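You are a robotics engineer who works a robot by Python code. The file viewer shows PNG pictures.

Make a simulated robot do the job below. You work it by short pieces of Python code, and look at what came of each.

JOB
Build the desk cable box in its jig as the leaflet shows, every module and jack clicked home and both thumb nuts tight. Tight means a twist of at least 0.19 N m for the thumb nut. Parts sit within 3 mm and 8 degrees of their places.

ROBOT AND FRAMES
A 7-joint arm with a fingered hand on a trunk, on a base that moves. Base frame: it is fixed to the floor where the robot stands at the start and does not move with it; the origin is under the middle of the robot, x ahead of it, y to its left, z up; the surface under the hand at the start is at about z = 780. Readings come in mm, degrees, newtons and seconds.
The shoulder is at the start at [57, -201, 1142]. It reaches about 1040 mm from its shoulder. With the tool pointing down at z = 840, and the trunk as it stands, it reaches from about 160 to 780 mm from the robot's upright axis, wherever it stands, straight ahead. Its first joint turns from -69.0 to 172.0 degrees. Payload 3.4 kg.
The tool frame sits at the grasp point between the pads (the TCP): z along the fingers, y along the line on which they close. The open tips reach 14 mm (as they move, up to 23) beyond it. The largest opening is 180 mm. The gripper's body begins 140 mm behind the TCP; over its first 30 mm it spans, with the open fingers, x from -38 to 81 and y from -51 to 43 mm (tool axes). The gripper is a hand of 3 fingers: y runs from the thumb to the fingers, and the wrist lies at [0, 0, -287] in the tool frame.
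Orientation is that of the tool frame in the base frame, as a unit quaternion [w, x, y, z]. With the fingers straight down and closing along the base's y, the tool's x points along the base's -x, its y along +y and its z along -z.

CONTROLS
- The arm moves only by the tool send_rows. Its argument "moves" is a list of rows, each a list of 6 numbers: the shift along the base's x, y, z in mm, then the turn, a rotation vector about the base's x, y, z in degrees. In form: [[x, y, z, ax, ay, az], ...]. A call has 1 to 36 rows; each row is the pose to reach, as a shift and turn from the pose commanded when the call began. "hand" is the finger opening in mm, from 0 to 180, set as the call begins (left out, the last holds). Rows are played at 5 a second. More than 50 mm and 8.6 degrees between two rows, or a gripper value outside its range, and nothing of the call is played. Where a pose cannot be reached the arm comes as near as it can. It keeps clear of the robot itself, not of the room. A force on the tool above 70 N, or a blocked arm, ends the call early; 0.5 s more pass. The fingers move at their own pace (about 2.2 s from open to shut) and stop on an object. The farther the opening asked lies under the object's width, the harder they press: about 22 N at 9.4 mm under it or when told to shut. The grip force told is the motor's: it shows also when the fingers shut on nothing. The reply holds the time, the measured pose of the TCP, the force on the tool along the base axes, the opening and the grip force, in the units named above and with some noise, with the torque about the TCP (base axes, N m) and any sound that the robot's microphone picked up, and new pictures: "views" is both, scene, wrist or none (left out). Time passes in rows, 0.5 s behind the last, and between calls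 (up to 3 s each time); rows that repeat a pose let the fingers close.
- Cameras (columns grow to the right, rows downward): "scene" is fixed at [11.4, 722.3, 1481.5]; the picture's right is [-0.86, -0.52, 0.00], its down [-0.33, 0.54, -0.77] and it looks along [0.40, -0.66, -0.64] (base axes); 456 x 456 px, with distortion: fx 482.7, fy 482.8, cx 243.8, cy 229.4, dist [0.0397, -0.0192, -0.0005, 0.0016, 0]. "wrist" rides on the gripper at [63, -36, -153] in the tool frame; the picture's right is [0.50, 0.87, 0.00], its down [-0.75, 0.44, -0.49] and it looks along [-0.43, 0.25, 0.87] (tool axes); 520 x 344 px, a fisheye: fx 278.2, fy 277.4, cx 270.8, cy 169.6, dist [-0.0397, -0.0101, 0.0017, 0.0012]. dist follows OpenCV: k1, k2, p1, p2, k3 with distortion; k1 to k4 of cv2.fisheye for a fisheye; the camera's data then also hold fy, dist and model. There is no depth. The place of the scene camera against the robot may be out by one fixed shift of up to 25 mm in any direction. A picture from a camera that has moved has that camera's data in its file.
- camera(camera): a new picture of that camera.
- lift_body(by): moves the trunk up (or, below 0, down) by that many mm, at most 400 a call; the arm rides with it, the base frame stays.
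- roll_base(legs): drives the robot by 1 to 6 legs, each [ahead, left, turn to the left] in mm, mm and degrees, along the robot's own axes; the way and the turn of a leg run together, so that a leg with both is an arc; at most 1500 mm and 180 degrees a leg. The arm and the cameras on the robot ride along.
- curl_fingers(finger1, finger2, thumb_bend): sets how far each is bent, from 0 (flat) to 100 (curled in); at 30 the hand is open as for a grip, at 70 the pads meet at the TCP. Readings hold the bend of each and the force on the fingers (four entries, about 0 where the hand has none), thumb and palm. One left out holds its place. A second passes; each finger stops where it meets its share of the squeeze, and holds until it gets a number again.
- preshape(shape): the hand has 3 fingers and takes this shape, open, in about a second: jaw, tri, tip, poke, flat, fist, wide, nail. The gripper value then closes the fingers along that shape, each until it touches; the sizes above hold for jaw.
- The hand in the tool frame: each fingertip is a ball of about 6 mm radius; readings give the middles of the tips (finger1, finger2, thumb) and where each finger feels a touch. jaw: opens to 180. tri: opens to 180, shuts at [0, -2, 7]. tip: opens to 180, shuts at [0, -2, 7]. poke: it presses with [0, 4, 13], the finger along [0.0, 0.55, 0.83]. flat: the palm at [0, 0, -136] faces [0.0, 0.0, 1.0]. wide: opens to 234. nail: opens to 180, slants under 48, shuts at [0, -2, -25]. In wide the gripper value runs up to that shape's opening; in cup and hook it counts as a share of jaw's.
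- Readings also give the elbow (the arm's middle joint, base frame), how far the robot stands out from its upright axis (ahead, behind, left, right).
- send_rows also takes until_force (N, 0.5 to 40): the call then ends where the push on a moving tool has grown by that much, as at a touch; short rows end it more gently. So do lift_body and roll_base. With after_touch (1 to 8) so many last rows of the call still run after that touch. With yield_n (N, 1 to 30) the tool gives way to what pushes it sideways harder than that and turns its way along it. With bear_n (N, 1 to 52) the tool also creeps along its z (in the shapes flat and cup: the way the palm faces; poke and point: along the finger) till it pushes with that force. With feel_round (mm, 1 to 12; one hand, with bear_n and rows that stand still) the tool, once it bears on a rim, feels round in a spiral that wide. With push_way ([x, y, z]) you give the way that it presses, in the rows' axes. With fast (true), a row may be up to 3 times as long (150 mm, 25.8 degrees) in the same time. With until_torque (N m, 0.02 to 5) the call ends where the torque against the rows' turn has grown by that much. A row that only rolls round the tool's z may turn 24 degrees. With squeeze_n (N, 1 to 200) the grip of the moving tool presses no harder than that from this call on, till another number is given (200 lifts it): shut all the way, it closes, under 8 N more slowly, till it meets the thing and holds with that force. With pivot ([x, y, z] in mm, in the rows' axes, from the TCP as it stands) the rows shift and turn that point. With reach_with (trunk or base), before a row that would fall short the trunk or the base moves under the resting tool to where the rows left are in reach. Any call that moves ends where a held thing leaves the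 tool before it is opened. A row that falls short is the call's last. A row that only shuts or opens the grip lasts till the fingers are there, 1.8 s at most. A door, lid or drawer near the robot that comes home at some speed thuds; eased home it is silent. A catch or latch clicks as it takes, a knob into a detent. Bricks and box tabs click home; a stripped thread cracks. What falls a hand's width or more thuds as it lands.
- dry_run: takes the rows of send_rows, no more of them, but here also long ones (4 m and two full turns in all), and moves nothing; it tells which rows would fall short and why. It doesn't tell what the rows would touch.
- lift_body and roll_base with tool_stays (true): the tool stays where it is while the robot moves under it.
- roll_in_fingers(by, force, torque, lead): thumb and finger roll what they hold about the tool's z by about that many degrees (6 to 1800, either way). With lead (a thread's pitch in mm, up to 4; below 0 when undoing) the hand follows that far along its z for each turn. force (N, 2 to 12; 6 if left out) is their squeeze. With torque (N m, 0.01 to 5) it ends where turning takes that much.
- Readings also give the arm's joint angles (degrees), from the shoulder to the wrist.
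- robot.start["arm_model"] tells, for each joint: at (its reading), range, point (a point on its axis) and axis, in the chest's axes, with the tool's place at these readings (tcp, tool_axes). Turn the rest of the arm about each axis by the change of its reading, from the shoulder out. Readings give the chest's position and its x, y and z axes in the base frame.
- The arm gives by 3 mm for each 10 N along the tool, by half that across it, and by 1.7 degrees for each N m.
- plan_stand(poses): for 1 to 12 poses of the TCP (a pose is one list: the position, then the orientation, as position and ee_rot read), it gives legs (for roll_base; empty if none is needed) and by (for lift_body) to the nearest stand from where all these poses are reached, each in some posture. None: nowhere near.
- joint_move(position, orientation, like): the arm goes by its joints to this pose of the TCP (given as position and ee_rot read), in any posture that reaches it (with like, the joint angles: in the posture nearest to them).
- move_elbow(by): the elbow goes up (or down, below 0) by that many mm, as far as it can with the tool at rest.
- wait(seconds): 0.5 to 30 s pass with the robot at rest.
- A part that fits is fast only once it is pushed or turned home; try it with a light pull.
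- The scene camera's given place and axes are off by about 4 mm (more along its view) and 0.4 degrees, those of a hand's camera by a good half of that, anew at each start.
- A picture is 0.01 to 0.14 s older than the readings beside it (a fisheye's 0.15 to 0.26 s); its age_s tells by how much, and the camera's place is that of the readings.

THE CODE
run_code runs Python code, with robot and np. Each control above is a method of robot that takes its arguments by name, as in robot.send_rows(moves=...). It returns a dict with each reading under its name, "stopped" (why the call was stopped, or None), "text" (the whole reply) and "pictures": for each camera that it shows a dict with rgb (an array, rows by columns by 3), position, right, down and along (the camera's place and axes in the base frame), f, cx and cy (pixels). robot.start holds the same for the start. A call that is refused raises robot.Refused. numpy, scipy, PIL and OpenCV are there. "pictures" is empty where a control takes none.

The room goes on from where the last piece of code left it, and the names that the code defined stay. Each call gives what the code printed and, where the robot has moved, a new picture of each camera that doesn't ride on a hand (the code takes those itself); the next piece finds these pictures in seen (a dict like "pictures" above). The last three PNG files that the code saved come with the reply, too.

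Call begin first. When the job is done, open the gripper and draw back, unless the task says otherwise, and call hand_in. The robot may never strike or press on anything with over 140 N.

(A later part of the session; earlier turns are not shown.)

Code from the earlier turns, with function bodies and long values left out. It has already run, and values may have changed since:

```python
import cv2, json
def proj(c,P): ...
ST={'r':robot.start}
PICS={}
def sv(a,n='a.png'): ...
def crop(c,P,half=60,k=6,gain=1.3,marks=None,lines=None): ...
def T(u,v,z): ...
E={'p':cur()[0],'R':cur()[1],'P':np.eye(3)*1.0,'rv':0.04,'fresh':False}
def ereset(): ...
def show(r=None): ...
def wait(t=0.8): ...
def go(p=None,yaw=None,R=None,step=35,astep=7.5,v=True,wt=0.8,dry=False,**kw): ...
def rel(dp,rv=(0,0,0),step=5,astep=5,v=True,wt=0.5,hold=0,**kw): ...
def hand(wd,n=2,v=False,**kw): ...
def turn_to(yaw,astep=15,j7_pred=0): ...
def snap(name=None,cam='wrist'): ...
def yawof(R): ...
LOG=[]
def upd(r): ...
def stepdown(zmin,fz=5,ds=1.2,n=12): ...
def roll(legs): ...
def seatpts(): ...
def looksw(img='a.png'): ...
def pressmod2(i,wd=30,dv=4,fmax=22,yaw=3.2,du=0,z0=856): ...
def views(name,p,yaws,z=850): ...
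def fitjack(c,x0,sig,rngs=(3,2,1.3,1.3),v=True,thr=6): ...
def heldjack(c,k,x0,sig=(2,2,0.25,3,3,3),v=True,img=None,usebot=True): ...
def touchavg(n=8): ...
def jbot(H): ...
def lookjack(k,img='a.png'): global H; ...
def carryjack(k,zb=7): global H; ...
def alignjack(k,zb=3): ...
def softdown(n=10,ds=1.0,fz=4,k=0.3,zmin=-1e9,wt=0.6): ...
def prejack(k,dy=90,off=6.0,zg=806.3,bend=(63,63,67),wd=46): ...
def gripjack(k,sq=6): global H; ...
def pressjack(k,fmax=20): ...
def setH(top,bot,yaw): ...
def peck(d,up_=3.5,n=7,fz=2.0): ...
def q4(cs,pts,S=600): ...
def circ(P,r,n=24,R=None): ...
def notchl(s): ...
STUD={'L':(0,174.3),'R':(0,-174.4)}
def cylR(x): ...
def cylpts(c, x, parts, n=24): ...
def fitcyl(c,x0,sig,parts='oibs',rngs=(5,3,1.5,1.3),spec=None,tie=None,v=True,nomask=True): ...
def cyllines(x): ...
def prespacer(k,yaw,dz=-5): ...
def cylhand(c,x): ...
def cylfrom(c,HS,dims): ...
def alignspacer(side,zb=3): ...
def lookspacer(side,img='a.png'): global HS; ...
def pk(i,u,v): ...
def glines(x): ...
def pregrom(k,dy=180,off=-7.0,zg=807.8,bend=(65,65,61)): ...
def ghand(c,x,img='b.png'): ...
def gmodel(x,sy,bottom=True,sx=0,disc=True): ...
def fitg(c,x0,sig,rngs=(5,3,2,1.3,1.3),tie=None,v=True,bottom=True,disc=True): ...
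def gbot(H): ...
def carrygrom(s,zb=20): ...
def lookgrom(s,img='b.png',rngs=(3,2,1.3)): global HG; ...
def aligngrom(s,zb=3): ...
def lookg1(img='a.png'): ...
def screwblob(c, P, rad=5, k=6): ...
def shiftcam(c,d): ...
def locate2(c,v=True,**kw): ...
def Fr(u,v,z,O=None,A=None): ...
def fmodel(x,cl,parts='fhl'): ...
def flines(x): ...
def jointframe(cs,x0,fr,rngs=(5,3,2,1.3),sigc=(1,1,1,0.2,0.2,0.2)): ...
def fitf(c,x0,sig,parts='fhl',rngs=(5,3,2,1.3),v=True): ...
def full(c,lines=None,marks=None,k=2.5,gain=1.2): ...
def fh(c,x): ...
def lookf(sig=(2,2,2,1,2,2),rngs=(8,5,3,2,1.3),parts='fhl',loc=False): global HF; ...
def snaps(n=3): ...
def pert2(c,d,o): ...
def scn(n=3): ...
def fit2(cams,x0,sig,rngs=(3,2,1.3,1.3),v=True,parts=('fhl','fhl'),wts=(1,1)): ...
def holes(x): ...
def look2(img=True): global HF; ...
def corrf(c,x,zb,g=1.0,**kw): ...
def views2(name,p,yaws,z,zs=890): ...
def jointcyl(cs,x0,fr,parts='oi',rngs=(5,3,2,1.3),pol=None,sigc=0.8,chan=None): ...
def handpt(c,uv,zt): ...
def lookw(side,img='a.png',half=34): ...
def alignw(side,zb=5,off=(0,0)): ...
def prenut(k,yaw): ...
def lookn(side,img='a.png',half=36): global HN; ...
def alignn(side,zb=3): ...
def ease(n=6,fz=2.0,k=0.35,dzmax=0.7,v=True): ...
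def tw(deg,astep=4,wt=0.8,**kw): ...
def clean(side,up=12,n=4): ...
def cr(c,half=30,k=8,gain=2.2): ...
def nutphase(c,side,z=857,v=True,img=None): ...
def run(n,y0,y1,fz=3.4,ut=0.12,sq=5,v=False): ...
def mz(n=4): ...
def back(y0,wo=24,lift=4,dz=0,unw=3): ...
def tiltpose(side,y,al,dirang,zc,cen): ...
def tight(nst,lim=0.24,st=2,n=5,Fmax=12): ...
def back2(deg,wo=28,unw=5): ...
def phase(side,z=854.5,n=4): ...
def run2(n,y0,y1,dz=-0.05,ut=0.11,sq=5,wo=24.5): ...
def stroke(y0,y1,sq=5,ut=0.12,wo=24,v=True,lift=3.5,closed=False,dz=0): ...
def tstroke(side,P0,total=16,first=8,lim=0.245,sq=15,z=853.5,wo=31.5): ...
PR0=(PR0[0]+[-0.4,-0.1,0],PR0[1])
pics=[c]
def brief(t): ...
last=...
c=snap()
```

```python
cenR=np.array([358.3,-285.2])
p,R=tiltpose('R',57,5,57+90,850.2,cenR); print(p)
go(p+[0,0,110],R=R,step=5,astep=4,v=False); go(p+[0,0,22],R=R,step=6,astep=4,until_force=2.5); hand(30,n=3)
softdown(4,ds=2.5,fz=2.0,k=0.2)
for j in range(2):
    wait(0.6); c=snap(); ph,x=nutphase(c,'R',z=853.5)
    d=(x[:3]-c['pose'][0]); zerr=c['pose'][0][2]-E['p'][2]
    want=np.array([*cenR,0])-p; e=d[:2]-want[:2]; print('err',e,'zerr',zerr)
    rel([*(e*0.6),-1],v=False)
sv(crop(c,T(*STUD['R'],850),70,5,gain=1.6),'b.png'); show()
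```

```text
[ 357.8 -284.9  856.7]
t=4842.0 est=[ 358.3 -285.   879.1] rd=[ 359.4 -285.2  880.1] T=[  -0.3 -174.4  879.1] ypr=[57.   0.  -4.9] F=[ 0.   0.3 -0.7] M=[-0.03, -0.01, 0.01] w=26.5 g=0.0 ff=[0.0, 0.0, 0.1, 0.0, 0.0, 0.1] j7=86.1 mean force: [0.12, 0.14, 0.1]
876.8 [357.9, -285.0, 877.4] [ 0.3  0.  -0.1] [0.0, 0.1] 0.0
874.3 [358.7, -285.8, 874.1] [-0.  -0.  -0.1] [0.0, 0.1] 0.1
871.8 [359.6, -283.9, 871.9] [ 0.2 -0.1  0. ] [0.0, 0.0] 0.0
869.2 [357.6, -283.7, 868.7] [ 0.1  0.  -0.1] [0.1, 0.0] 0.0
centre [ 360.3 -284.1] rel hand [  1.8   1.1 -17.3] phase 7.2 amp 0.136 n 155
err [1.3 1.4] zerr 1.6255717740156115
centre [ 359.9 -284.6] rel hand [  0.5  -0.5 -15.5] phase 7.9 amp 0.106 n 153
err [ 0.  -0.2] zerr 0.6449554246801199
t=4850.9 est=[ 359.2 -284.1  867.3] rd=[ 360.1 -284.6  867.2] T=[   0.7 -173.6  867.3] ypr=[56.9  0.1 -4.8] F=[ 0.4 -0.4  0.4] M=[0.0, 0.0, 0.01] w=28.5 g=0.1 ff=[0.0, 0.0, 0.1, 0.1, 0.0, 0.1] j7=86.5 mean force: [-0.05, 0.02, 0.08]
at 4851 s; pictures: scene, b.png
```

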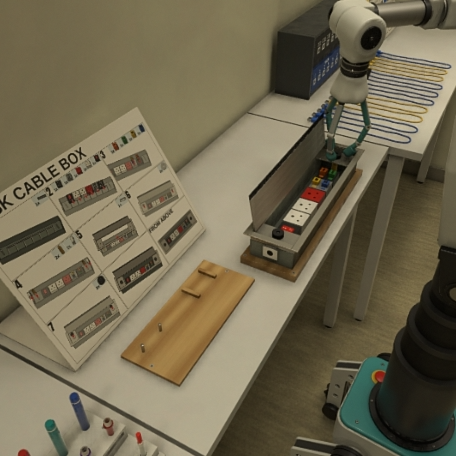

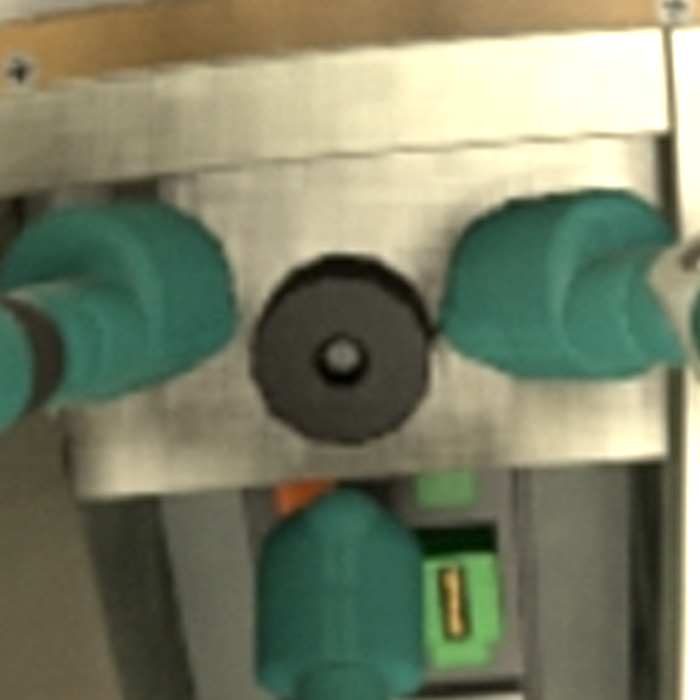

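```python
rel([0,-0.3,0],v=False); softdown(11,ds=0.97,fz=1.5,k=0.2); show(); print(ST['r'].get('touch'))
M0,_=mz(10); print('M0',np.round(M0,3).tolist())
PR1=(E['p'].copy(),E['R']); c0=phase('R',z=853.5)
def tstroke2(side,P0,total=16,first=6,lim=0.24,sq=17,z=853.5,wo=31,n=6):
    hand(0,n=5,squeeze_n=6); hand(0,n=4,squeeze_n=sq); M,F=mz(2); q=ST['r']; print('closed',np.round(M,3).tolist(),F,q['gripper_width'],q['fingertips'],q.get('touch'))
    a=0; Ms=[]
    while a<total-0.1:
        s_=3 if a<first else 2
        r=rel([0,0,0],[0,0,-s_],astep=3,v=False,wt=0); a+=s_; M,F=mz(2 if a<=first else n); q=ST['r']; Ms.append(M[2]-M0[2]); ff=[q['finger forces'][i] for i in (0,1,4)]
        print(a,'M',np.round(M,3).tolist(),'F',F.round(1),'w',q['gripper_width'],ff,q['fingertips'])
        if r['stopped'] or (a>first and Ms[-1]>lim) or np.linalg.norm(F)>8 or min(ff)<4: break
    print(ST['r'].get('touch'))
    if Ms[-1]>lim: M,F=mz(12); print('held',np.round(M,3).tolist(),F); Ms.append(M[2]-M0[2])
    rel([0,0,0],[0,0,min(a,6)],v=False,wt=0); qo=hand(wo,n=6,squeeze_n=6); wait(0.5); print('open',ST['r']['finger forces'],ST['r']['gripper_width'])
    r=go(P0[0],R=P0[1],step=1,astep=3,until_force=3,v=False); q=ST['r']; print('back',q['finger forces'],r['stopped'] or '')
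    return Ms,phase(side,z=z),(not r['stopped'])
Ms,c,ok=tstroke2('R',PR1)
```

```text
866.2 [358.1, -283.5, 864.9] [0.  0.  0.1] [0.0, 0.1] 0.1
865.3 [359.2, -284.1, 866.0] [-0.1 -0.1  0.1] [0.0, 0.0] 0.0
864.5 [359.4, -283.7, 865.7] [-0.1 -0.2 -0.3] [0.0, 0.1] 0.0
863.3 [360.1, -284.5, 861.5] [ 0.1 -0.3 -0. ] [0.1, 0.0] 0.0
862.3 [360.4, -285.0, 861.1] [ 0.2  0.3 -0.1] [0.0, 0.0] 0.1
861.2 [359.5, -283.9, 860.5] [0.1 0.  0.1] [0.0, 0.0] 0.0
860.3 [359.5, -283.9, 860.6] [ 0.   0.1 -0.1] [0.0, 0.1] 0.1
859.3 [357.9, -285.0, 859.7] [ 0.4 -0.3  0.4] [0.0, 0.0] 0.0
858.4 [358.3, -284.6, 857.9] [ 0.1 -0.1 -0.2] [0.1, 0.0] 0.0
857.4 [358.3, -283.9, 858.0] [-0.2  0.1  0.3] [0.0, 0.1] 0.1
856.5 [358.4, -283.8, 856.6] [-0.6 -0.3  1.7] [1.4, 0.4] 0.0
t=4863.8 est=[ 359.1 -284.3  856.5] rd=[ 358.4 -283.8  856.6] T=[   0.5 -173.7  856.5] ypr=[56.9  0.1 -4.8] F=[ 0.7 -0.4  1.4] M=[-0.03, 0.05, 0.0] w=28.9 g=0.1 ff=[1.4, 0.4, 0.0, 0.0, 0.0, 0.0] j7=86.5 mean force: [-0.59, -0.32, 1.67] | touch: [[16.9, 13.6, 13.2], [-15.8, 14.4, 13.7], -]
[[16.9, 13.6, 13.2], [-15.8, 14.4, 13.7], None]
M0 [0.004, 0.037, 0.014]
centre [ 360.9 -283.8] rel hand [ 0.9 -0.3 -3.6] phase 5.4 amp 0.072 n 157
closed [0.11, -0.03, 0.04] [5.7 1.9 2.1] 8.9 [[13.9, 7.2, 8.1], [-8.7, 3.0, 6.9], [-0.2, -9.5, 6.9]] [[14.6, 6.8, 7.9], [-7.1, 3.6, 11.3], [-0.7, -9.7, 6.8]]
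3 M [0.1, -0.03, 0.05] F [6.7 3.  2.1] w 9.0 [17.7, 17.0, 20.1] [[13.8, 7.1, 8.2], [-8.7, 3.0, 6.9], [-0.2, -9.5, 6.9]]
6 M [0.09, -0.025, 0.145] F [7.2 2.4 2.4] w 9.0 [18.4, 16.1, 21.1] [[15.6, 7.2, 8.2], [-8.7, 3.0, 6.9], [-0.2, -9.5, 6.9]]
8 M [0.105, -0.045, 0.148] F [5.6 1.2 2.8] w 8.9 [17.6, 16.4, 20.8] [[13.6, 7.2, 8.6], [-8.7, 3.0, 6.9], [-0.2, -9.5, 6.9]]
10 M [-0.073, 0.133, 0.172] F [10.9 -5.7  5.9] w 8.7 [5.7, 0.0, 0.0] [[16.3, 13.8, 7.6], [-11.1, -12.7, 3.6], [-0.1, -8.7, 7.2]]
[[14.0, 15.3, 14.6], None, None]
estimator off [ 4.3 -2.4  1. ]
open [0.0, 0.0, 0.0, 0.0, 0.0, 0.1] 31.6
!! t=4889.8 est=[ 356.4 -284.2  856.2] rd=[ 356.4 -284.2  856.2] T=[  -2.2 -173.5  856.2] ypr=[56.2  0.1 -5.1] F=[ 0.2 -0.5  2.1] M=[0.0, 0.06, 0.04] w=30.1 g=0.1 ff=[2.6, 0.2, 0.0, 0.1, 0.1, 0.0] j7=87.8 touch: [[15.1, 13.9, 15.1], -, -] | stopped in row 5: FORCE
back [1.9, 0.5, 0.1, 0.0, 0.0, 0.1] stopped in row 5: the force on the tool changed by as much as was asked; the commanded pose now lies on the row's line, as far along as the tool got
centre [ 359.  -282.6] rel hand [ 1.4  0.  -3.6] phase -5.1 amp 0.059 n 150
at 4891 s; pictures: scene
```

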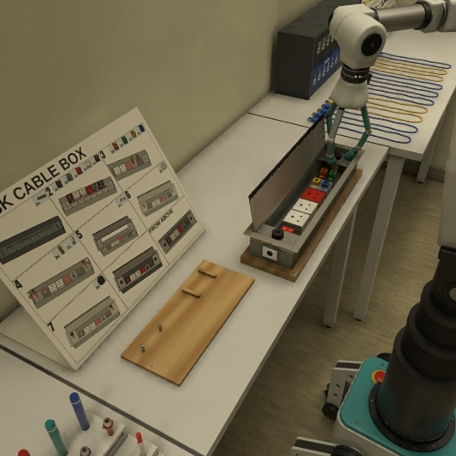

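```python
rel([0,0,14],step=3,until_force=5,v=False); hand(36,n=3); wait(1); hand(29,n=4)
cenR=np.array([359.0,-284.6])
p,R=tiltpose('R',52,2,52+90,851.7,cenR); print(p)
go(p+[0,0,14],R=R,step=2,astep=3,until_force=2.5)
for j in range(3):
    rel([0,0,-1.2],v=False,wt=0.8); c=snap(); c['pose']=(c['pose'][0],c['pose'][1]); zerr=c['pose'][0][2]-E['p'][2]; ph,x=nutphase(c,'R',z=854+zerr)
    d=(x[:3]-c['pose'][0]); want=np.array([*cenR,0])-p; e=d[:2]-want[:2]; print('err',e,'zerr',zerr)
    rel([*(e*0.6),0],v=False)
print(ST['r']['fingertips'])
n=int(round((E['p'][2]-p[2])/1.0)); softdown(n,ds=(E['p'][2]-p[2])/n,fz=1.0,k=0.2); show(); print(ST['r'].get('touch'))
c=phase('R',z=854); sv(crop(c,T(*STUD['R'],850),70,5,gain=1.6),'b.png')
```

```text
[ 358.8 -284.5  858.2]
t=4897.5 est=[ 359.  -284.6  872.2] rd=[ 359.4 -284.9  872.3] T=[   0.4 -174.1  872.2] ypr=[52.  -0.1 -1.9] F=[-0.4  0.8  0.6] M=[-0.04, 0.01, -0.01] w=29.1 g=0.0 ff=[0.0, 0.1, 0.0, 0.0, 0.0, 0.0] j7=88.8 mean force: [0.29, -0.03, 0.19]
centre [ 360.7 -283.9] rel hand [ -0.3   0.5 -17.1] phase -5.3 amp 0.137 n 146
err [-0.5  0.7] zerr 0.1500849960884807
centre [ 358.8 -284.3] rel hand [ -1.   -1.1 -15.5] phase -5.1 amp 0.082 n 146
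err [-1.2 -1. ] zerr 1.4229851344447297
centre [ 358.4 -283.9] rel hand [ -0.4   1.  -14. ] phase -5.6 amp 0.13 n 153
err [-0.6  1.1] zerr 0.7677203014413863
[[18.0, 11.1, 6.7], [-18.5, 10.0, 7.3], [0.2, -20.8, 7.3]]
867.0 [357.9, -283.5, 866.6] [ 0.  -0.1 -0.4] [0.0, 0.0] 0.0
865.8 [359.1, -283.4, 864.6] [ 0.1 -0.1  0.3] [0.0, 0.1] 0.0
864.8 [357.8, -285.0, 864.5] [ 0.1  0.1 -0. ] [0.1, 0.0] 0.0
863.9 [357.7, -284.5, 864.2] [-0.3 -0.1 -0.1] [0.0, 0.0] 0.1
862.9 [357.8, -283.5, 863.4] [-0.2 -0.2  0.2] [0.0, 0.0] 0.0
861.9 [357.4, -283.5, 861.0] [ 0.2  0.  -0.2] [0.0, 0.1] 0.1
860.9 [357.8, -283.7, 861.0] [-0.  -0.   0.3] [0.0, 0.1] 0.0
860.0 [355.3, -282.7, 860.5] [ 0.  -0.1 -0.2] [0.0, 0.0] 0.0
858.9 [356.7, -283.3, 858.4] [ 0.2 -0.1  0. ] [0.0, 0.1] 0.0
857.9 [356.4, -283.6, 857.7] [ 0.4 -0.1 -0. ] [0.1, 0.1] 0.0
t=4915.7 est=[ 357.6 -283.5  857.9] rd=[ 356.4 -283.6  857.7] T=[  -1.  -172.9  857.9] ypr=[52.1 -0.2 -1.8] F=[ 0.1 -0.2 -0.3] M=[-0.02, 0.0, -0.02] w=29.1 g=0.1 ff=[0.1, 0.1, 0.0, 0.0, 0.0, 0.1] j7=89.2 mean force: [0.41, -0.09, -0.02]
None
centre [ 358.4 -284. ] rel hand [ 0.9 -0.2 -4.4] phase -3.7 amp 0.127 n 144
at 4916 s; pictures: scene, b.png
```

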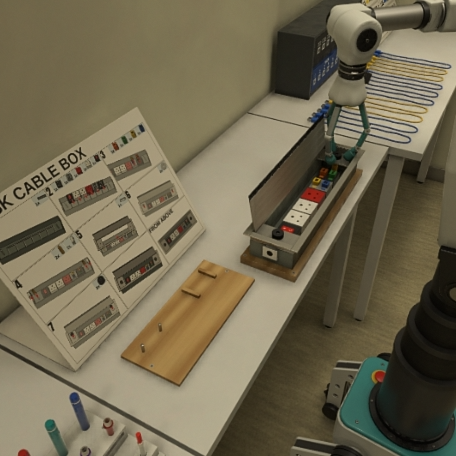

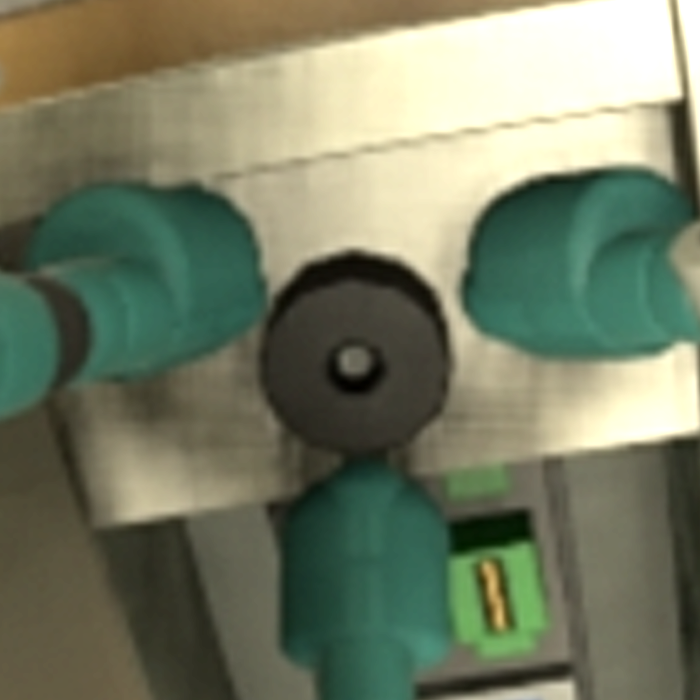

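```python
rel([0.5,-0.2,0.2],v=False); M0,_=mz(10); print('M0',np.round(M0,3).tolist())
PR1=(E['p'].copy(),E['R'])
hand(0,n=6,squeeze_n=5); M,F=mz(2); q=ST['r']; print('closed',np.round(M,3).tolist(),F,q['gripper_width'],q['fingertips'],q.get('touch'))
hand(0,n=4,squeeze_n=10); M,F=mz(2); q=ST['r']; print('closed',np.round(M,3).tolist(),F,q['gripper_width'],q['fingertips'],q.get('touch'))
hand(0,n=4,squeeze_n=15); M,F=mz(2); q=ST['r']; print('closed',np.round(M,3).tolist(),F,q['gripper_width'],q['fingertips'],q.get('touch'))
cg=phase('R',z=854); sv(crop(cg,T(*STUD['R'],850),50,7,gain=1.6),'b.png')
```

```text
M0 [-0.003, -0.007, 0.005]
closed [0.025, 0.005, 0.0] [0.4 0.7 0.1] 20.7 [[13.6, 7.4, 6.7], [-13.6, 7.4, 8.7], [-0.7, -16.4, 7.1]] [[10.3, 4.4, 6.5], [-9.2, 5.7, 7.8], [1.2, -13.1, 6.1]]
closed [0.005, 0.04, 0.0] [0.9 0.3 0.1] 20.7 [[13.6, 7.4, 6.7], [-13.3, 6.5, 6.4], [-0.7, -16.4, 7.1]] [[9.8, 4.9, 6.6], [-10.1, 5.5, 7.2], [1.7, -13.3, 6.9]]
closed [0.025, 0.0, -0.005] [1.6 0.9 0.1] 20.7 [[13.6, 7.4, 6.7], [-13.2, 7.3, 6.4], [-0.4, -16.3, 7.1]] [[11.1, 5.8, 6.6], [-9.7, 5.3, 7.1], [1.4, -12.7, 5.6]]
centre [ 358.6 -284. ] rel hand [ 0.  -0.5 -4. ] phase -4.9 amp 0.147 n 91
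at 4928 s; pictures: scene, b.png
```

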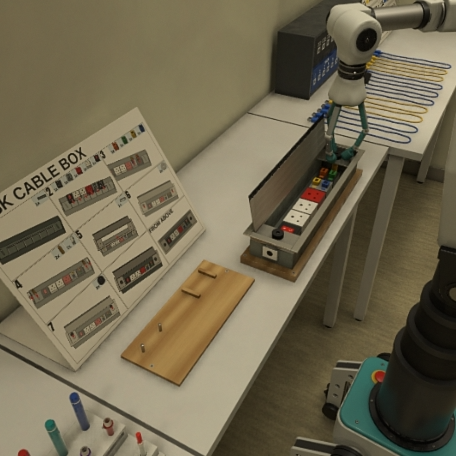

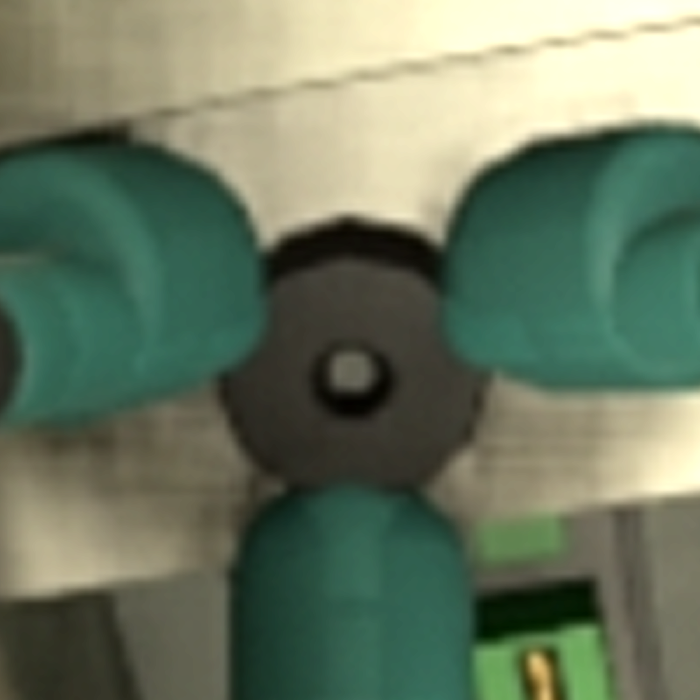

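```python
def steps(side,nst,lim=0.245,n=6,z=854,s_=2):
    out=[]
    for j in range(nst):
        r=rel([0,0,0],[0,0,-s_],astep=3,v=False,wt=0); M,F=mz(n); q=ST['r']; ff=[q['finger forces'][i] for i in (0,1,4)]; out.append(M[2]-M0[2])
        print(round(yawof(E['R'])%360,1),'M',np.round(M,3).tolist(),'F',F.round(1),'w',q['gripper_width'],ff,q.get('touch'))
        c=snap(); print('      ph',round(nutphase(c,side,z=z,v=False)[0],1))
        if r['stopped'] or out[-1]>lim or np.linalg.norm(F)>8 or min(ff)<4: break
    return out
o=steps('R',8)
```

```text
50.1 M [0.035, -0.018, 0.007] F [ 2.4  2.1 -0.1] w 21.0 [14.1, 13.2, 14.0] [[10.8, 6.3, 7.2], [-9.4, 7.6, 7.4], [0.7, -12.0, 5.9]]
      ph -5.9
48.1 M [0.045, 0.012, 0.078] F [ 2.4  2.6 -0.1] w 21.1 [14.6, 13.3, 13.9] [[11.5, 6.0, 7.0], [-9.1, 7.0, 6.6], [1.2, -12.5, 6.0]]
      ph -6.1
46.1 M [0.007, -0.01, 0.108] F [ 3.   1.2 -0. ] w 21.4 [15.4, 13.2, 15.6] [[10.9, 5.3, 7.3], [-8.9, 6.3, 6.4], [1.5, -12.8, 5.6]]
      ph -6.7
44.1 M [-0.012, -0.007, 0.175] F [ 3.3  0.6 -0.1] w 21.5 [15.4, 12.4, 16.2] [[10.5, 6.1, 7.2], [-8.3, 6.1, 7.0], [1.3, -13.5, 6.5]]
      ph -5.3
42.1 M [0.04, -0.037, 0.245] F [4.2 2.8 0.1] w 21.4 [15.6, 13.0, 16.8] [[11.2, 5.8, 5.3], [-9.2, 6.3, 7.0], [-0.1, -13.2, 5.5]]
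      ph -8.1
40.1 M [0.025, 0.01, 0.283] F [ 2.4  2.4 -0. ] w 22.0 [16.3, 12.6, 16.6] [[10.5, 5.5, 6.6], [-8.6, 6.7, 6.7], [1.5, -12.5, 5.3]]
      ph -5.1
at 4951 s; pictures: scene
```

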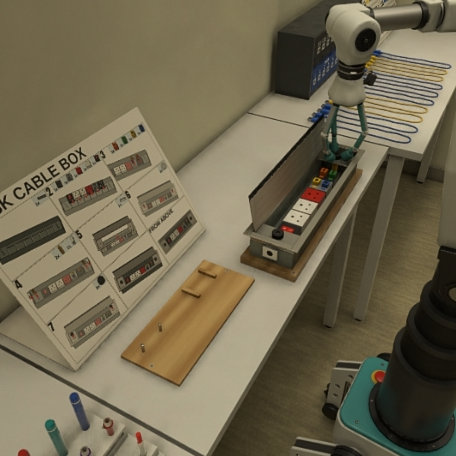

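```python
rel([0,0,0],[0,0,9],astep=3,v=False); M,F=mz(3); print(np.round(M,3).tolist(),F)
hand(30,n=6,squeeze_n=5); wait(0.6); show()
rel([0,0,20],step=3,until_force=4); c=phase('R',z=854)
sv(crop(c,T(*STUD['R'],850),60,6,gain=1.6),'b.png')
rel([-8,0,95],step=10,until_force=4)
```

```text
[0.01, -0.017, 0.057] [ 0.8 -2.4  0. ]
t=4956.5 est=[ 358.1 -283.6  858.1] rd=[ 357.1 -282.9  858.6] T=[  -0.4 -173.   858.1] ypr=[49.1 -0.2 -1.8] F=[-0.8  0.9 -0.1] M=[0.0, -0.01, 0.0] w=30.7 g=0.1 ff=[0.1, 0.1, 0.0, 0.1, 0.1, 0.1] j7=92.1 mean force: [0.12, -0.18, 0.07]
t=4959.1 est=[ 358.2 -283.5  878.2] rd=[ 358.3 -283.3  879.4] T=[  -0.4 -173.   878.2] ypr=[49.1 -0.2 -1.8] F=[ 0.3 -0.2  0.2] M=[0.01, -0.02, -0.01] w=30.7 g=0.1 ff=[0.0, 0.0, 0.0, 0.0, 0.0, 0.1] j7=91.8 mean force: [0.25, 0.12, -0.5]
centre [ 359.9 -284. ] rel hand [  0.5   0.3 -25.3] phase -5.4 amp 0.093 n 140
t=4964.1 est=[ 350.1 -283.5  973.2] rd=[ 349.3 -283.2  973.8] T=[  -8.4 -172.5  973.2] ypr=[49.1 -0.2 -1.8] F=[-0.3  0.   0.2] M=[0.02, -0.01, -0.05] w=30.7 g=0.1 ff=[0.1, 0.0, 0.0, 0.0, 0.1, 0.0] j7=93.5 mean force: [0.1, 0.11, -0.12]
at 4964 s; pictures: scene, b.png
```

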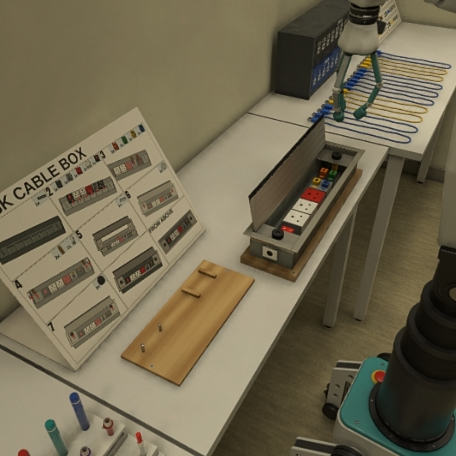

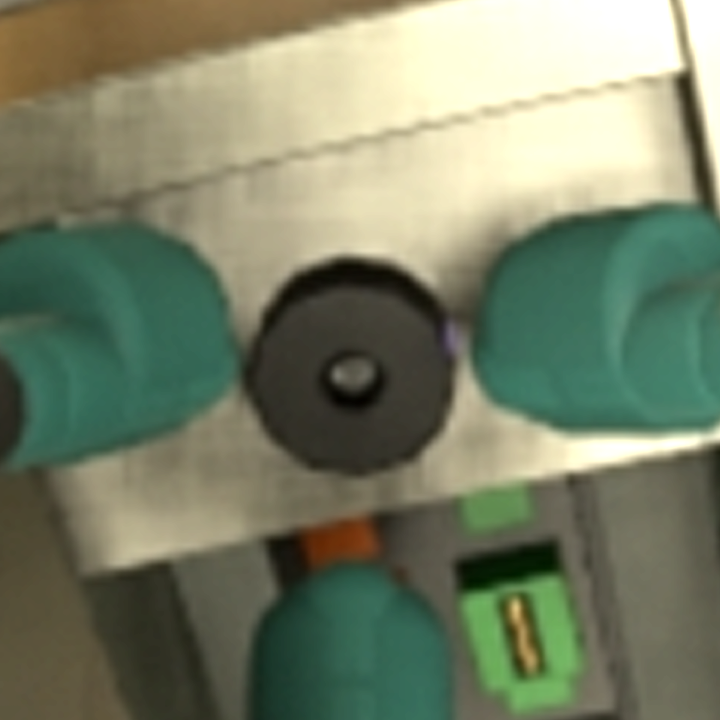

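```python
go(T(-8,-174.4,990),49,v=False); turn_to(142); go(T(-8,174.3,990),142,step=20,v=False); hand(29,n=3)
cenL=np.array([339.3,63.2])
p,R=tiltpose('L',142,4,142+90,851.9,cenL); print(p)
go(p+[0,0,110],R=R,step=5,astep=4,v=False); go(p+[0,0,17],R=R,step=6,astep=4,until_force=2.5)
for j in range(4):
    rel([0,0,-1.2],v=False,wt=0.8); c=snap(); zerr=c['pose'][0][2]-E['p'][2]; ph,x=nutphase(c,'L',z=854.5+zerr)
    d=(x[:3]-c['pose'][0]); want=np.array([*cenL,0])-p; e=d[:2]-want[:2]; print('err',e,'zerr',zerr)
    rel([*(e*0.5),0],v=False)
n=int(round((E['p'][2]-p[2])/1.0)); softdown(n,ds=(E['p'][2]-p[2])/n,fz=1.0,k=0.2); show(); print(ST['r'].get('touch'))
c=phase('L',z=854.5); sv(crop(c,T(*STUD['L'],850),70,5,gain=1.6),'b.png')
```

```text
[339.   62.8 858.4]
t=4981.2 est=[339.1  62.8 875.7] rd=[339.9  62.2 878.2] T=[ -0.3 173.9 875.7] ypr=[142.   0.  -4.] F=[-1.   0.2 -0.1] M=[0.02, 0.01, -0.02] w=29.1 g=0.1 ff=[0.0, 0.0, 0.0, 0.1, 0.0, 0.0] j7=47.4 mean force: [0.02, -0.24, -0.39]
centre [340.   62.8] rel hand [ -0.5   1.  -19.9] phase -8.9 amp 0.057 n 152
err [-0.7  0.7] zerr 1.1402367236731834
centre [341.5  63.1] rel hand [  0.    0.1 -18.8] phase -8.5 amp 0.145 n 140
err [-0.3 -0.3] zerr 2.0573413652475665
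centre [340.1  63. ] rel hand [  0.3   0.7 -17.7] phase -11.3 amp 0.092 n 157
err [0.1 0.3] zerr 1.8445199855462988
centre [339.8  63.4] rel hand [  0.6  -0.1 -16.5] phase -13.1 amp 0.107 n 153
err [ 0.3 -0.5] zerr 2.77759692144582
870.0 [339.0, 61.2, 870.2] [0.1 0.  0.1] [0.0, 0.1] 0.1
869.0 [337.4, 62.1, 868.6] [-0.1  0.   0.1] [0.0, 0.0] 0.1
868.1 [339.1, 63.9, 868.9] [-0.2 -0.2 -0.1] [0.0, 0.1] 0.1
867.1 [337.8, 63.2, 867.0] [ 0.   0.3 -0.2] [0.1, 0.0] 0.0
866.1 [338.5, 62.6, 865.9] [ 0.1 -0.2 -0.4] [0.0, 0.1] 0.0
865.1 [338.3, 62.1, 864.4] [ 0.1 -0.2  0.2] [0.0, 0.1] 0.1
864.1 [338.8, 62.8, 862.7] [-0.1  0.2 -0.3] [0.0, 0.0] 0.0
863.1 [338.8, 62.8, 862.8] [-0.2 -0.2  0.1] [0.0, 0.1] 0.1
862.1 [339.5, 62.5, 860.9] [ 0.3  0.3 -0.1] [0.0, 0.0] 0.1
861.0 [339.0, 61.3, 858.9] [ 0.  -0.1 -0.4] [0.0, 0.0] 0.0
860.0 [338.5, 61.7, 857.7] [ 0.2 -0.6 -0.1] [0.0, 0.0] 0.1
858.9 [339.2, 62.0, 856.5] [ 0.2 -0.2  0.1] [0.1, 0.1] 0.0
857.9 [338.8, 61.7, 855.8] [-0.1  0.2  0.3] [0.0, 0.1] 0.0
t=5004.0 est=[338.9  62.5 857.9] rd=[338.8  61.7 855.8] T=[ -0.5 173.6 857.9] ypr=[142.    0.   -4.1] F=[-0.3 -0.3  0.4] M=[0.02, 0.01, -0.02] w=29.1 g=0.1 ff=[0.0, 0.1, 0.0, 0.0, 0.0, 0.0] j7=47.5 mean force: [-0.1, 0.24, 0.29]
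None
centre [340.5  63.3] rel hand [ 0.2  0.3 -2.9] phase -12.7 amp 0.119 n 164
at 5004 s; pictures: scene, b.png
```

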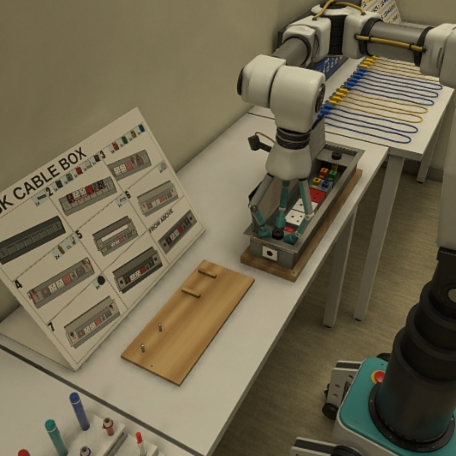

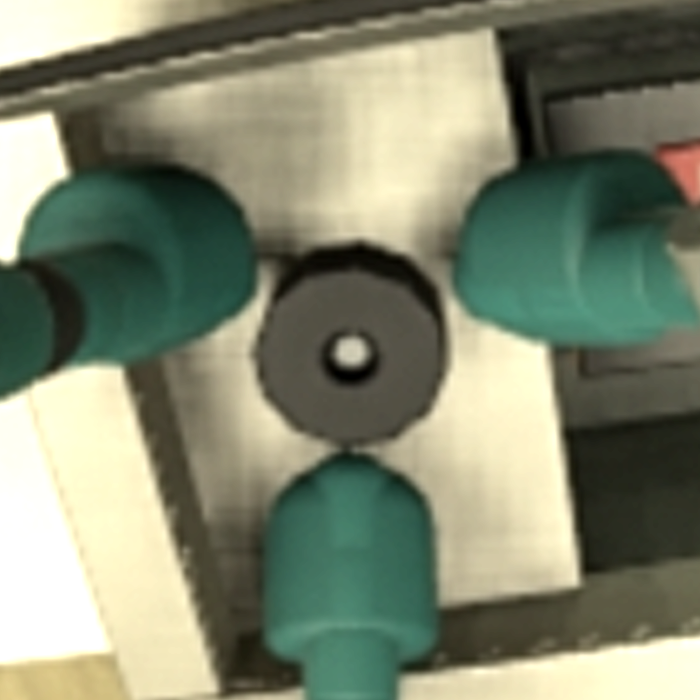

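```python
rel([0,0,0.4],v=False); M0,_=mz(10); print('M0',np.round(M0,3).tolist())
good=True
for sq,n in ((5,6),(10,4),(15,4)):
    hand(0,n=n,squeeze_n=sq); M,F=mz(2); q=ST['r']; print('closed',np.round(M,3).tolist(),F,q['gripper_width'],q['fingertips'],q.get('touch'))
    if q['gripper_width']<18 or np.linalg.norm(F)>4: good=False; break
if good: o=steps('L',6,lim=0.235,z=854.5)
```

```text
M0 [0.005, 0.005, 0.0]
closed [-0.005, -0.01, -0.02] [-0.   0.7  0.1] 20.5 [[14.0, 8.5, 6.4], [-13.8, 7.5, 7.2], [-0.7, -17.2, 7.0]] [[10.1, 6.2, 7.7], [-9.3, 5.0, 8.5], [1.1, -14.0, 7.0]]
closed [0.01, 0.005, 0.015] [-0.3  0.6  0.4] 20.7 [[14.0, 8.5, 6.4], [-13.8, 7.5, 7.2], [0.1, -16.9, 6.9]] [[11.2, 5.7, 6.3], [-9.3, 6.5, 6.9], [1.1, -14.4, 7.2]]
closed [-0.025, 0.005, -0.01] [-0.1  1.6 -0.2] 21.1 [[14.0, 8.5, 6.4], [-11.4, 7.1, 7.3], [0.1, -16.9, 6.9]] [[10.8, 5.8, 6.3], [-9.2, 6.4, 7.2], [0.9, -13.5, 5.6]]
140.0 M [-0.035, -0.003, 0.057] F [ 0.4  2.9 -0. ] w 21.5 [15.4, 13.2, 14.5] [[11.3, 5.7, 7.2], [-7.7, 6.6, 7.0], [0.9, -12.7, 5.8]]
      ph -11.9
138.0 M [-0.022, -0.0, 0.113] F [0.6 2.8 0.1] w 20.4 [15.9, 12.7, 14.6] [[11.3, 5.5, 7.0], [-7.9, 5.2, 6.3], [1.0, -13.7, 7.2]]
      ph -11.8
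136.0 M [-0.017, -0.002, 0.163] F [0.4 4.3 0. ] w 20.6 [15.1, 13.3, 15.7] [[10.6, 5.7, 7.0], [-8.1, 5.1, 7.3], [0.9, -13.7, 7.1]]
      ph -10.2
134.0 M [0.005, 0.03, 0.143] F [-0.5  2.5 -0.1] w 21.1 [15.0, 15.7, 13.7] [[9.4, 5.8, 6.8], [-8.2, 6.2, 7.3], [0.1, -13.1, 5.7]]
      ph -13.0
132.0 M [-0.017, 0.023, 0.158] F [-0.1 -0.3 -0. ] w 20.8 [15.6, 16.4, 11.4] [[10.0, 7.0, 7.1], [-9.4, 6.2, 7.4], [-0.9, -13.3, 5.6]]
      ph -14.5
130.0 M [-0.035, 0.022, 0.222] F [ 0.3 -2.2  0.1] w 20.6 [16.9, 16.6, 11.0] [[10.0, 6.8, 7.7], [-10.0, 6.0, 7.7], [-1.1, -13.2, 6.0]]
      ph -15.0
at 5041 s; pictures: scene
```

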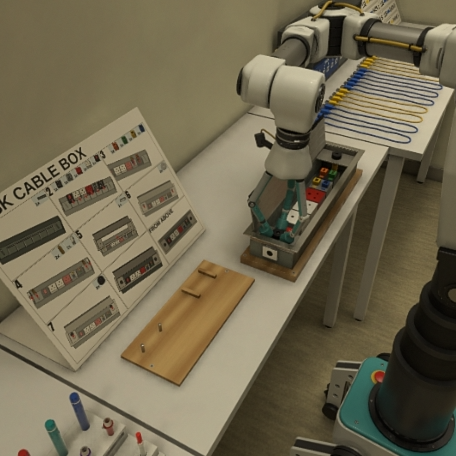

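```python
o=steps('L',1,lim=0.235,z=854.5,n=10,s_=1.5)
rel([0,0,0],[0,0,7],astep=3,v=False); M,F=mz(3); print(np.round(M,3).tolist(),F)
hand(30,n=6,squeeze_n=5); wait(0.6); show()
rel([0,0,0],[0,0,6.5],astep=3,until_force=3); 
for j in range(3): c=phase('L',z=854.5)
```

```text
128.5 M [-0.008, -0.009, 0.216] F [ 1.4  0.6 -0.3] w 20.9 [15.2, 16.8, 11.8] [[10.3, 7.7, 7.3], [-9.8, 5.9, 6.7], [-0.9, -13.0, 6.4]]
      ph 14.5
[-0.003, -0.017, 0.103] [ 2.4 -1.5 -0.1]
t=5053.2 est=[338.9  62.4 858.2] rd=[338.6  63.2 858. ] T=[ -0.5 173.5 858.2] ypr=[135.5   0.   -4.1] F=[ 0.8 -0.7  0.4] M=[-0.03, 0.02, 0.01] w=29.8 g=0.1 ff=[0.0, 0.0, 0.0, 0.0, 0.0, 0.0] j7=54.5 mean force: [0.34, -0.02, -0.3]
t=5054.8 est=[338.9  62.4 858.2] rd=[338.9  62.9 858.6] T=[ -0.5 173.5 858.2] ypr=[142.    0.   -4.1] F=[0.3 0.3 0.1] M=[0.0, -0.03, -0.01] w=29.8 g=0.0 ff=[0.0, 0.1, 0.0, 0.0, 0.0, 0.0] j7=47.6 mean force: [0.12, 0.21, -0.09]
centre [340.6  63. ] rel hand [-0.2  0.1 -5. ] phase -12.4 amp 0.187 n 161
centre [340.6  62.9] rel hand [-0.2  0.1 -5. ] phase -12.3 amp 0.181 n 163
centre [340.6  62.9] rel hand [-0.2  0.1 -5. ] phase -12.3 amp 0.182 n 163
at 5055 s; pictures: scene
```

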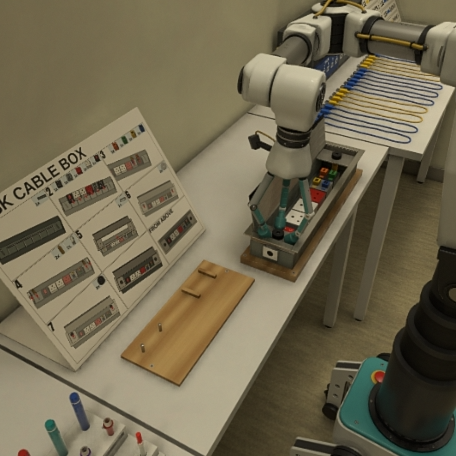

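```python
rel([0,0,0],[0,0,2],astep=2,until_force=2,v=False); print(ST['r']['finger forces'])
PL1=(E['p'].copy(),E['R'])
def cleanstroke(side,P0,total,lim,sqm=19,z=854.5):
    for sq,n in ((5,6),(11,3),(sqm,3)):
        hand(0,n=n,squeeze_n=sq); M,F=mz(1); q=ST['r']
        if q['gripper_width']<18 or np.linalg.norm(F)>4: print('bad grip',q['gripper_width'],F,q['fingertips']); total=0; break
    a=0; o=[]
    while a<total-0.1:
        s_=min(total-a,3 if a<6 else 1.9); r=rel([0,0,0],[0,0,-s_],astep=3,v=False,wt=0); a+=s_; M,F=mz(2 if a<7 else 6); q=ST['r']; ff=[q['finger forces'][i] for i in (0,1,4)]; o.append(M[2]-M0[2])
        print(round(yawof(E['R'])%360,1),'M',np.round(M,3).tolist(),'F',F.round(1),'w',q['gripper_width'],ff)
        if r['stopped'] or (a>7 and o[-1]>lim) or np.linalg.norm(F)>8 or min(ff)<4: break
    if a: rel([0,0,0],[0,0,min(a,8)],astep=3,v=False,wt=0)
    hand(30.5,n=6,squeeze_n=5); wait(0.5); print('open',ST['r']['finger forces'])
    r=go(P0[0],R=P0[1],step=1,astep=3,until_force=3,v=False); print('back',ST['r']['finger forces'],r['stopped'] or ''); phase(side,z=z)
    return o,not r['stopped'] and total>0 and min(ff)>=4
for j in range(3):
    o,ok=cleanstroke('L',PL1,15.5,0.26)
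    if not ok or max(o)>0.26: break
```

```text
[0.1, 0.0, 0.0, 0.0, 0.0, 0.0]
141.0 M [0.02, 0.01, 0.1] F [ 0.4  3.  -0. ] w 22.1 [18.8, 16.0, 17.7]
138.0 M [0.02, -0.025, 0.1] F [0.5 2.9 0.2] w 22.1 [19.5, 15.4, 18.3]
136.1 M [-0.018, 0.01, 0.162] F [1.4 2.1 0. ] w 22.7 [19.2, 17.4, 17.6]
134.2 M [0.008, 0.022, 0.135] F [ 2.7  0.2 -0. ] w 22.9 [17.8, 18.8, 14.8]
132.3 M [0.0, 0.027, 0.187] F [ 2.8 -0.5  0.1] w 23.0 [17.8, 18.7, 14.3]
130.4 M [0.007, 0.013, 0.222] F [ 3.  -0.5 -0. ] w 22.4 [17.8, 19.6, 14.6]
128.5 M [0.008, 0.005, 0.228] F [ 2.9 -0.5  0.1] w 21.6 [17.8, 19.9, 14.2]
open [0.0, 0.0, 0.0, 0.0, 0.0, 0.0]
back [0.0, 0.1, 0.0, 0.0, 0.0, 0.0] 
centre [338.9  64. ] rel hand [-0.7  0.7 -5.9] phase 14.8 amp 0.119 n 169
141.0 M [-0.03, 0.04, 0.03] F [-0.6  4.6 -0.1] w 22.6 [17.8, 15.9, 19.2]
138.0 M [-0.02, 0.03, 0.09] F [-1.7  4.3  0.1] w 22.6 [18.6, 15.7, 19.3]
136.1 M [-0.038, 0.027, 0.19] F [-1.5  2.3 -0.1] w 22.5 [19.4, 15.5, 19.0]
134.2 M [-0.032, 0.032, 0.225] F [-1.8  2.1 -0. ] w 22.9 [19.0, 17.2, 18.0]
132.3 M [-0.015, 0.027, 0.223] F [1.3 1.3 0. ] w 22.8 [18.5, 17.2, 17.8]
130.4 M [-0.012, 0.015, 0.198] F [ 2.5 -0.9  0.1] w 22.4 [18.3, 18.0, 16.0]
128.5 M [-0.005, 0.035, 0.243] F [ 2.4 -0.9  0.1] w 22.4 [17.8, 19.5, 15.4]
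open [0.0, 0.0, 0.1, 0.0, 0.0, 0.0]
back [0.0, 0.0, 0.0, 0.0, 0.0, 0.0] 
centre [339.1  63.5] rel hand [ 0.1 -0.5 -5.4] phase 13.0 amp 0.13 n 174
141.0 M [-0.02, 0.025, 0.02] F [-1.7  3.3 -0.2] w 19.9 [19.0, 15.6, 19.6]
138.0 M [-0.04, 0.015, 0.105] F [-1.6  3.7  0.1] w 20.2 [19.9, 16.0, 20.2]
136.1 M [-0.033, 0.018, 0.165] F [-2.4  2.5 -0.2] w 20.2 [20.6, 16.2, 20.0]
134.2 M [-0.032, 0.01, 0.24] F [-2.2  2.4 -0.1] w 20.3 [20.8, 16.1, 20.0]
132.3 M [-0.008, -0.008, 0.26] F [-0.7  4.   0.1] w 19.9 [20.0, 15.4, 21.5]
130.4 M [0.005, 0.008, 0.265] F [-1.3  5.2  0.1] w 20.2 [20.6, 16.3, 22.4]
open [0.0, 0.0, 0.0, 0.1, 0.0, 0.1]
back [0.0, 0.1, 0.0, 0.0, 0.1, 0.1] 
centre [339.9  63.2] rel hand [-0.2  0.1 -4.7] phase 8.5 amp 0.1 n 160
at 5154 s; pictures: scene
```

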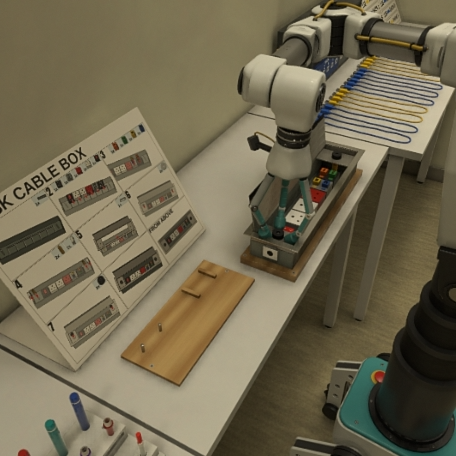

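```python
rel([0,0,22],step=3,until_force=4,v=False); rel([-8,0,105],step=10,until_force=4,v=False)
go(T(-10,110,1000),153,step=15,v=False); hand(90,n=5,squeeze_n=200); wait(1)
c1=snap(); go(T(-10,-110,1000),153,step=20,v=False,wt=1.2); c2=snap()
def band(c,P,hw=200,hh=75,k=3,gain=1.35):
    u,v=proj(c,P)[0]; M=np.array([[1/k,0,u-hw],[0,1/k,v-hh]],np.float32)
    im=cv2.warpAffine(c['rgb'],M,(2*hw*k,2*hh*k),flags=cv2.INTER_CUBIC+cv2.WARP_INVERSE_MAP); return np.clip(im*gain,0,255).astype(np.uint8)
sv(np.vstack([band(c1,T(0,90,830)),band(c2,T(0,-90,830))]),'a.png')
s=scn(4); sv(crop(s,[560,270,900],125,5,gain=1.35),'b.png')
print([k for k in PICS])
```

```text
['o1', 'o2', 'L1', 'L2', 'L3', 's1', 's2', 's3', 's4']
at 5171 s; pictures: scene, a.png, b.png
```

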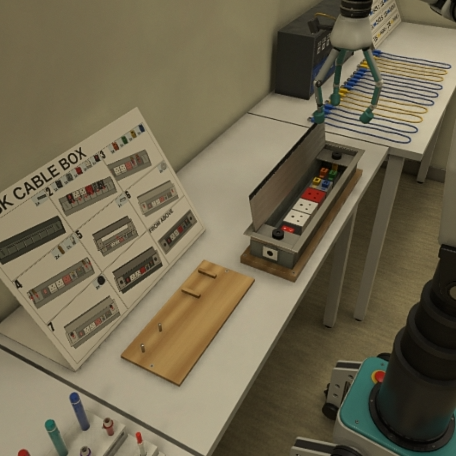

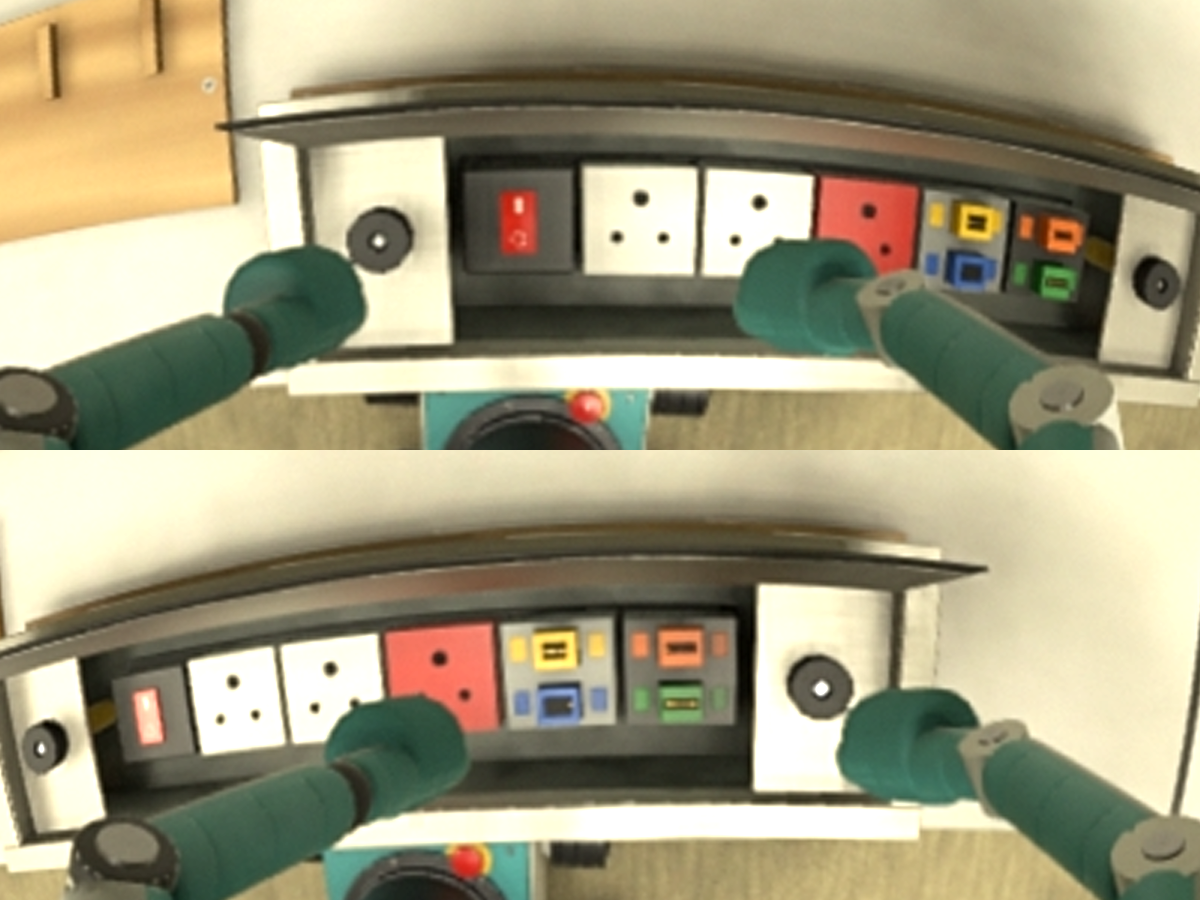

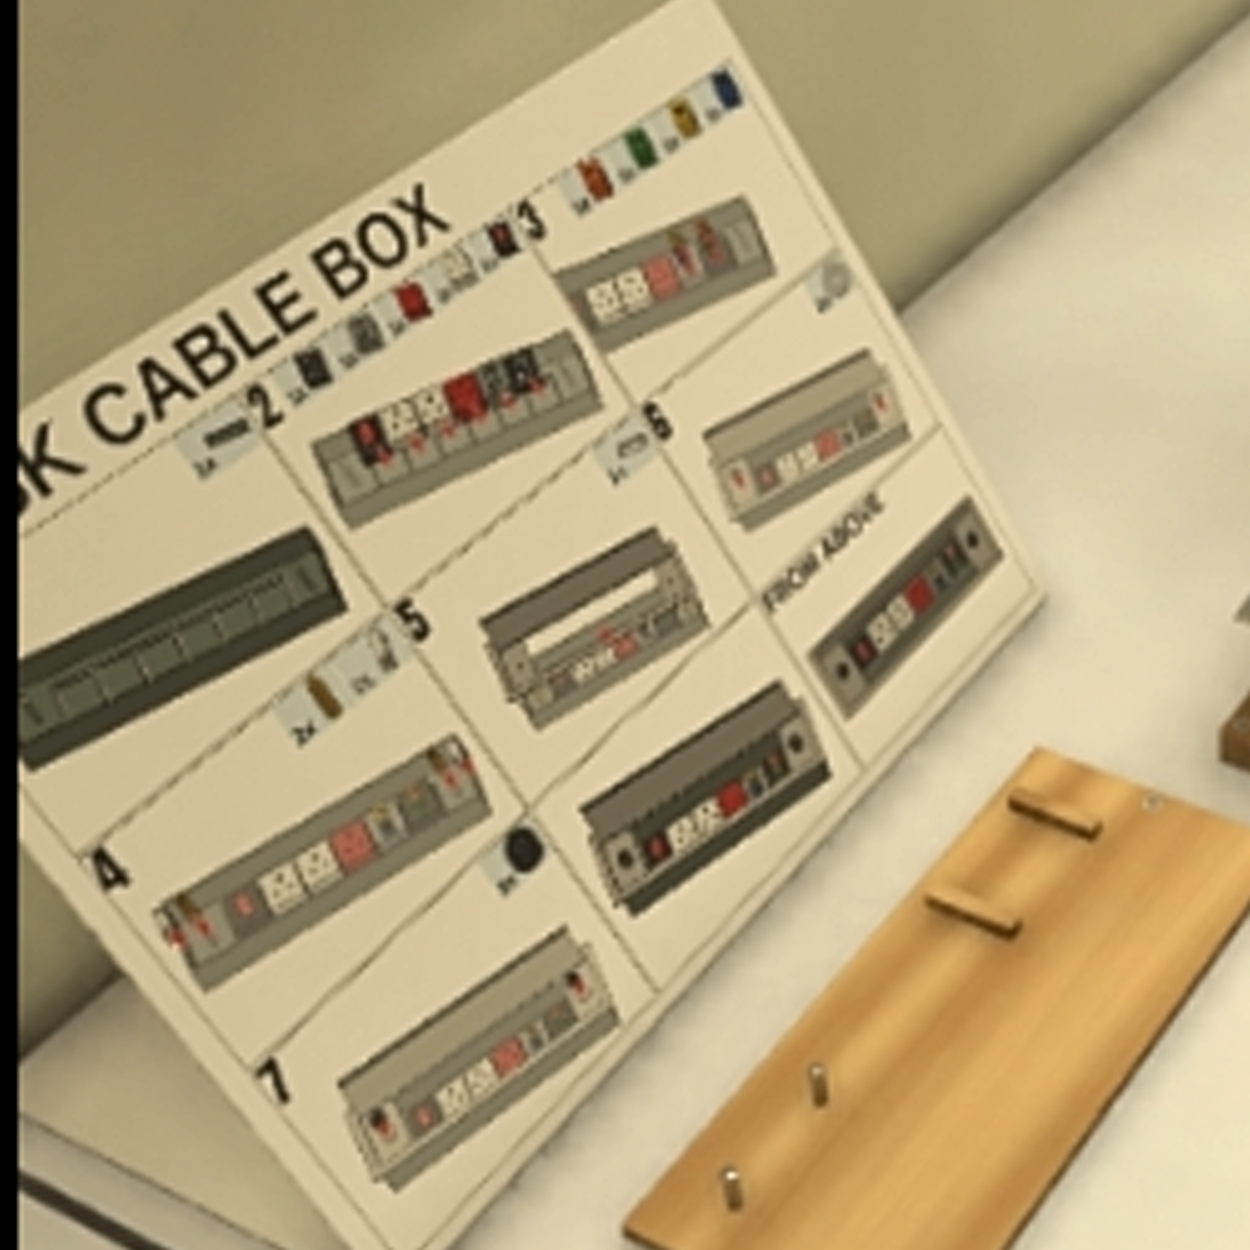

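```python
ims=[cv2.resize(np.clip(PICS[k]['rgb']*1.2,0,255).astype(np.uint8),None,fx=2.4,fy=2.4,interpolation=cv2.INTER_CUBIC) for k in ('L1','L2','L3')]
sv(np.vstack(ims[1:]),'a.png')
hand(30,n=5)
go(T(-10,-110,1010),v=False); turn_to(63); go(T(-5,-290,1010),63,step=20,v=False); go(T(-5,-290,965),63,step=10,until_force=3,wt=1.2)
c3=snap(); sv(np.hstack([crop(c3,T(0,-205,820),60,6,gain=1.7),crop(scn(4),T(0,205,820),30,12,gain=1.7)]),'b.png')
```

```text
t=5184.3 est=[ 360.  -400.7  965. ] rd=[ 360.1 -401.9  964.7] T=[  -5.  -290.1  965. ] ypr=[63.  0. -0.] F=[ 0.2 -0.1  0. ] M=[0.03, -0.01, 0.03] w=30.1 g=0.0 ff=[0.0, 0.0, 0.0, 0.0, 0.0, 0.0] j7=55.2 mean force: [-0.25, -0.25, -0.18]
at 5184 s; pictures: scene, a.png, b.png
```

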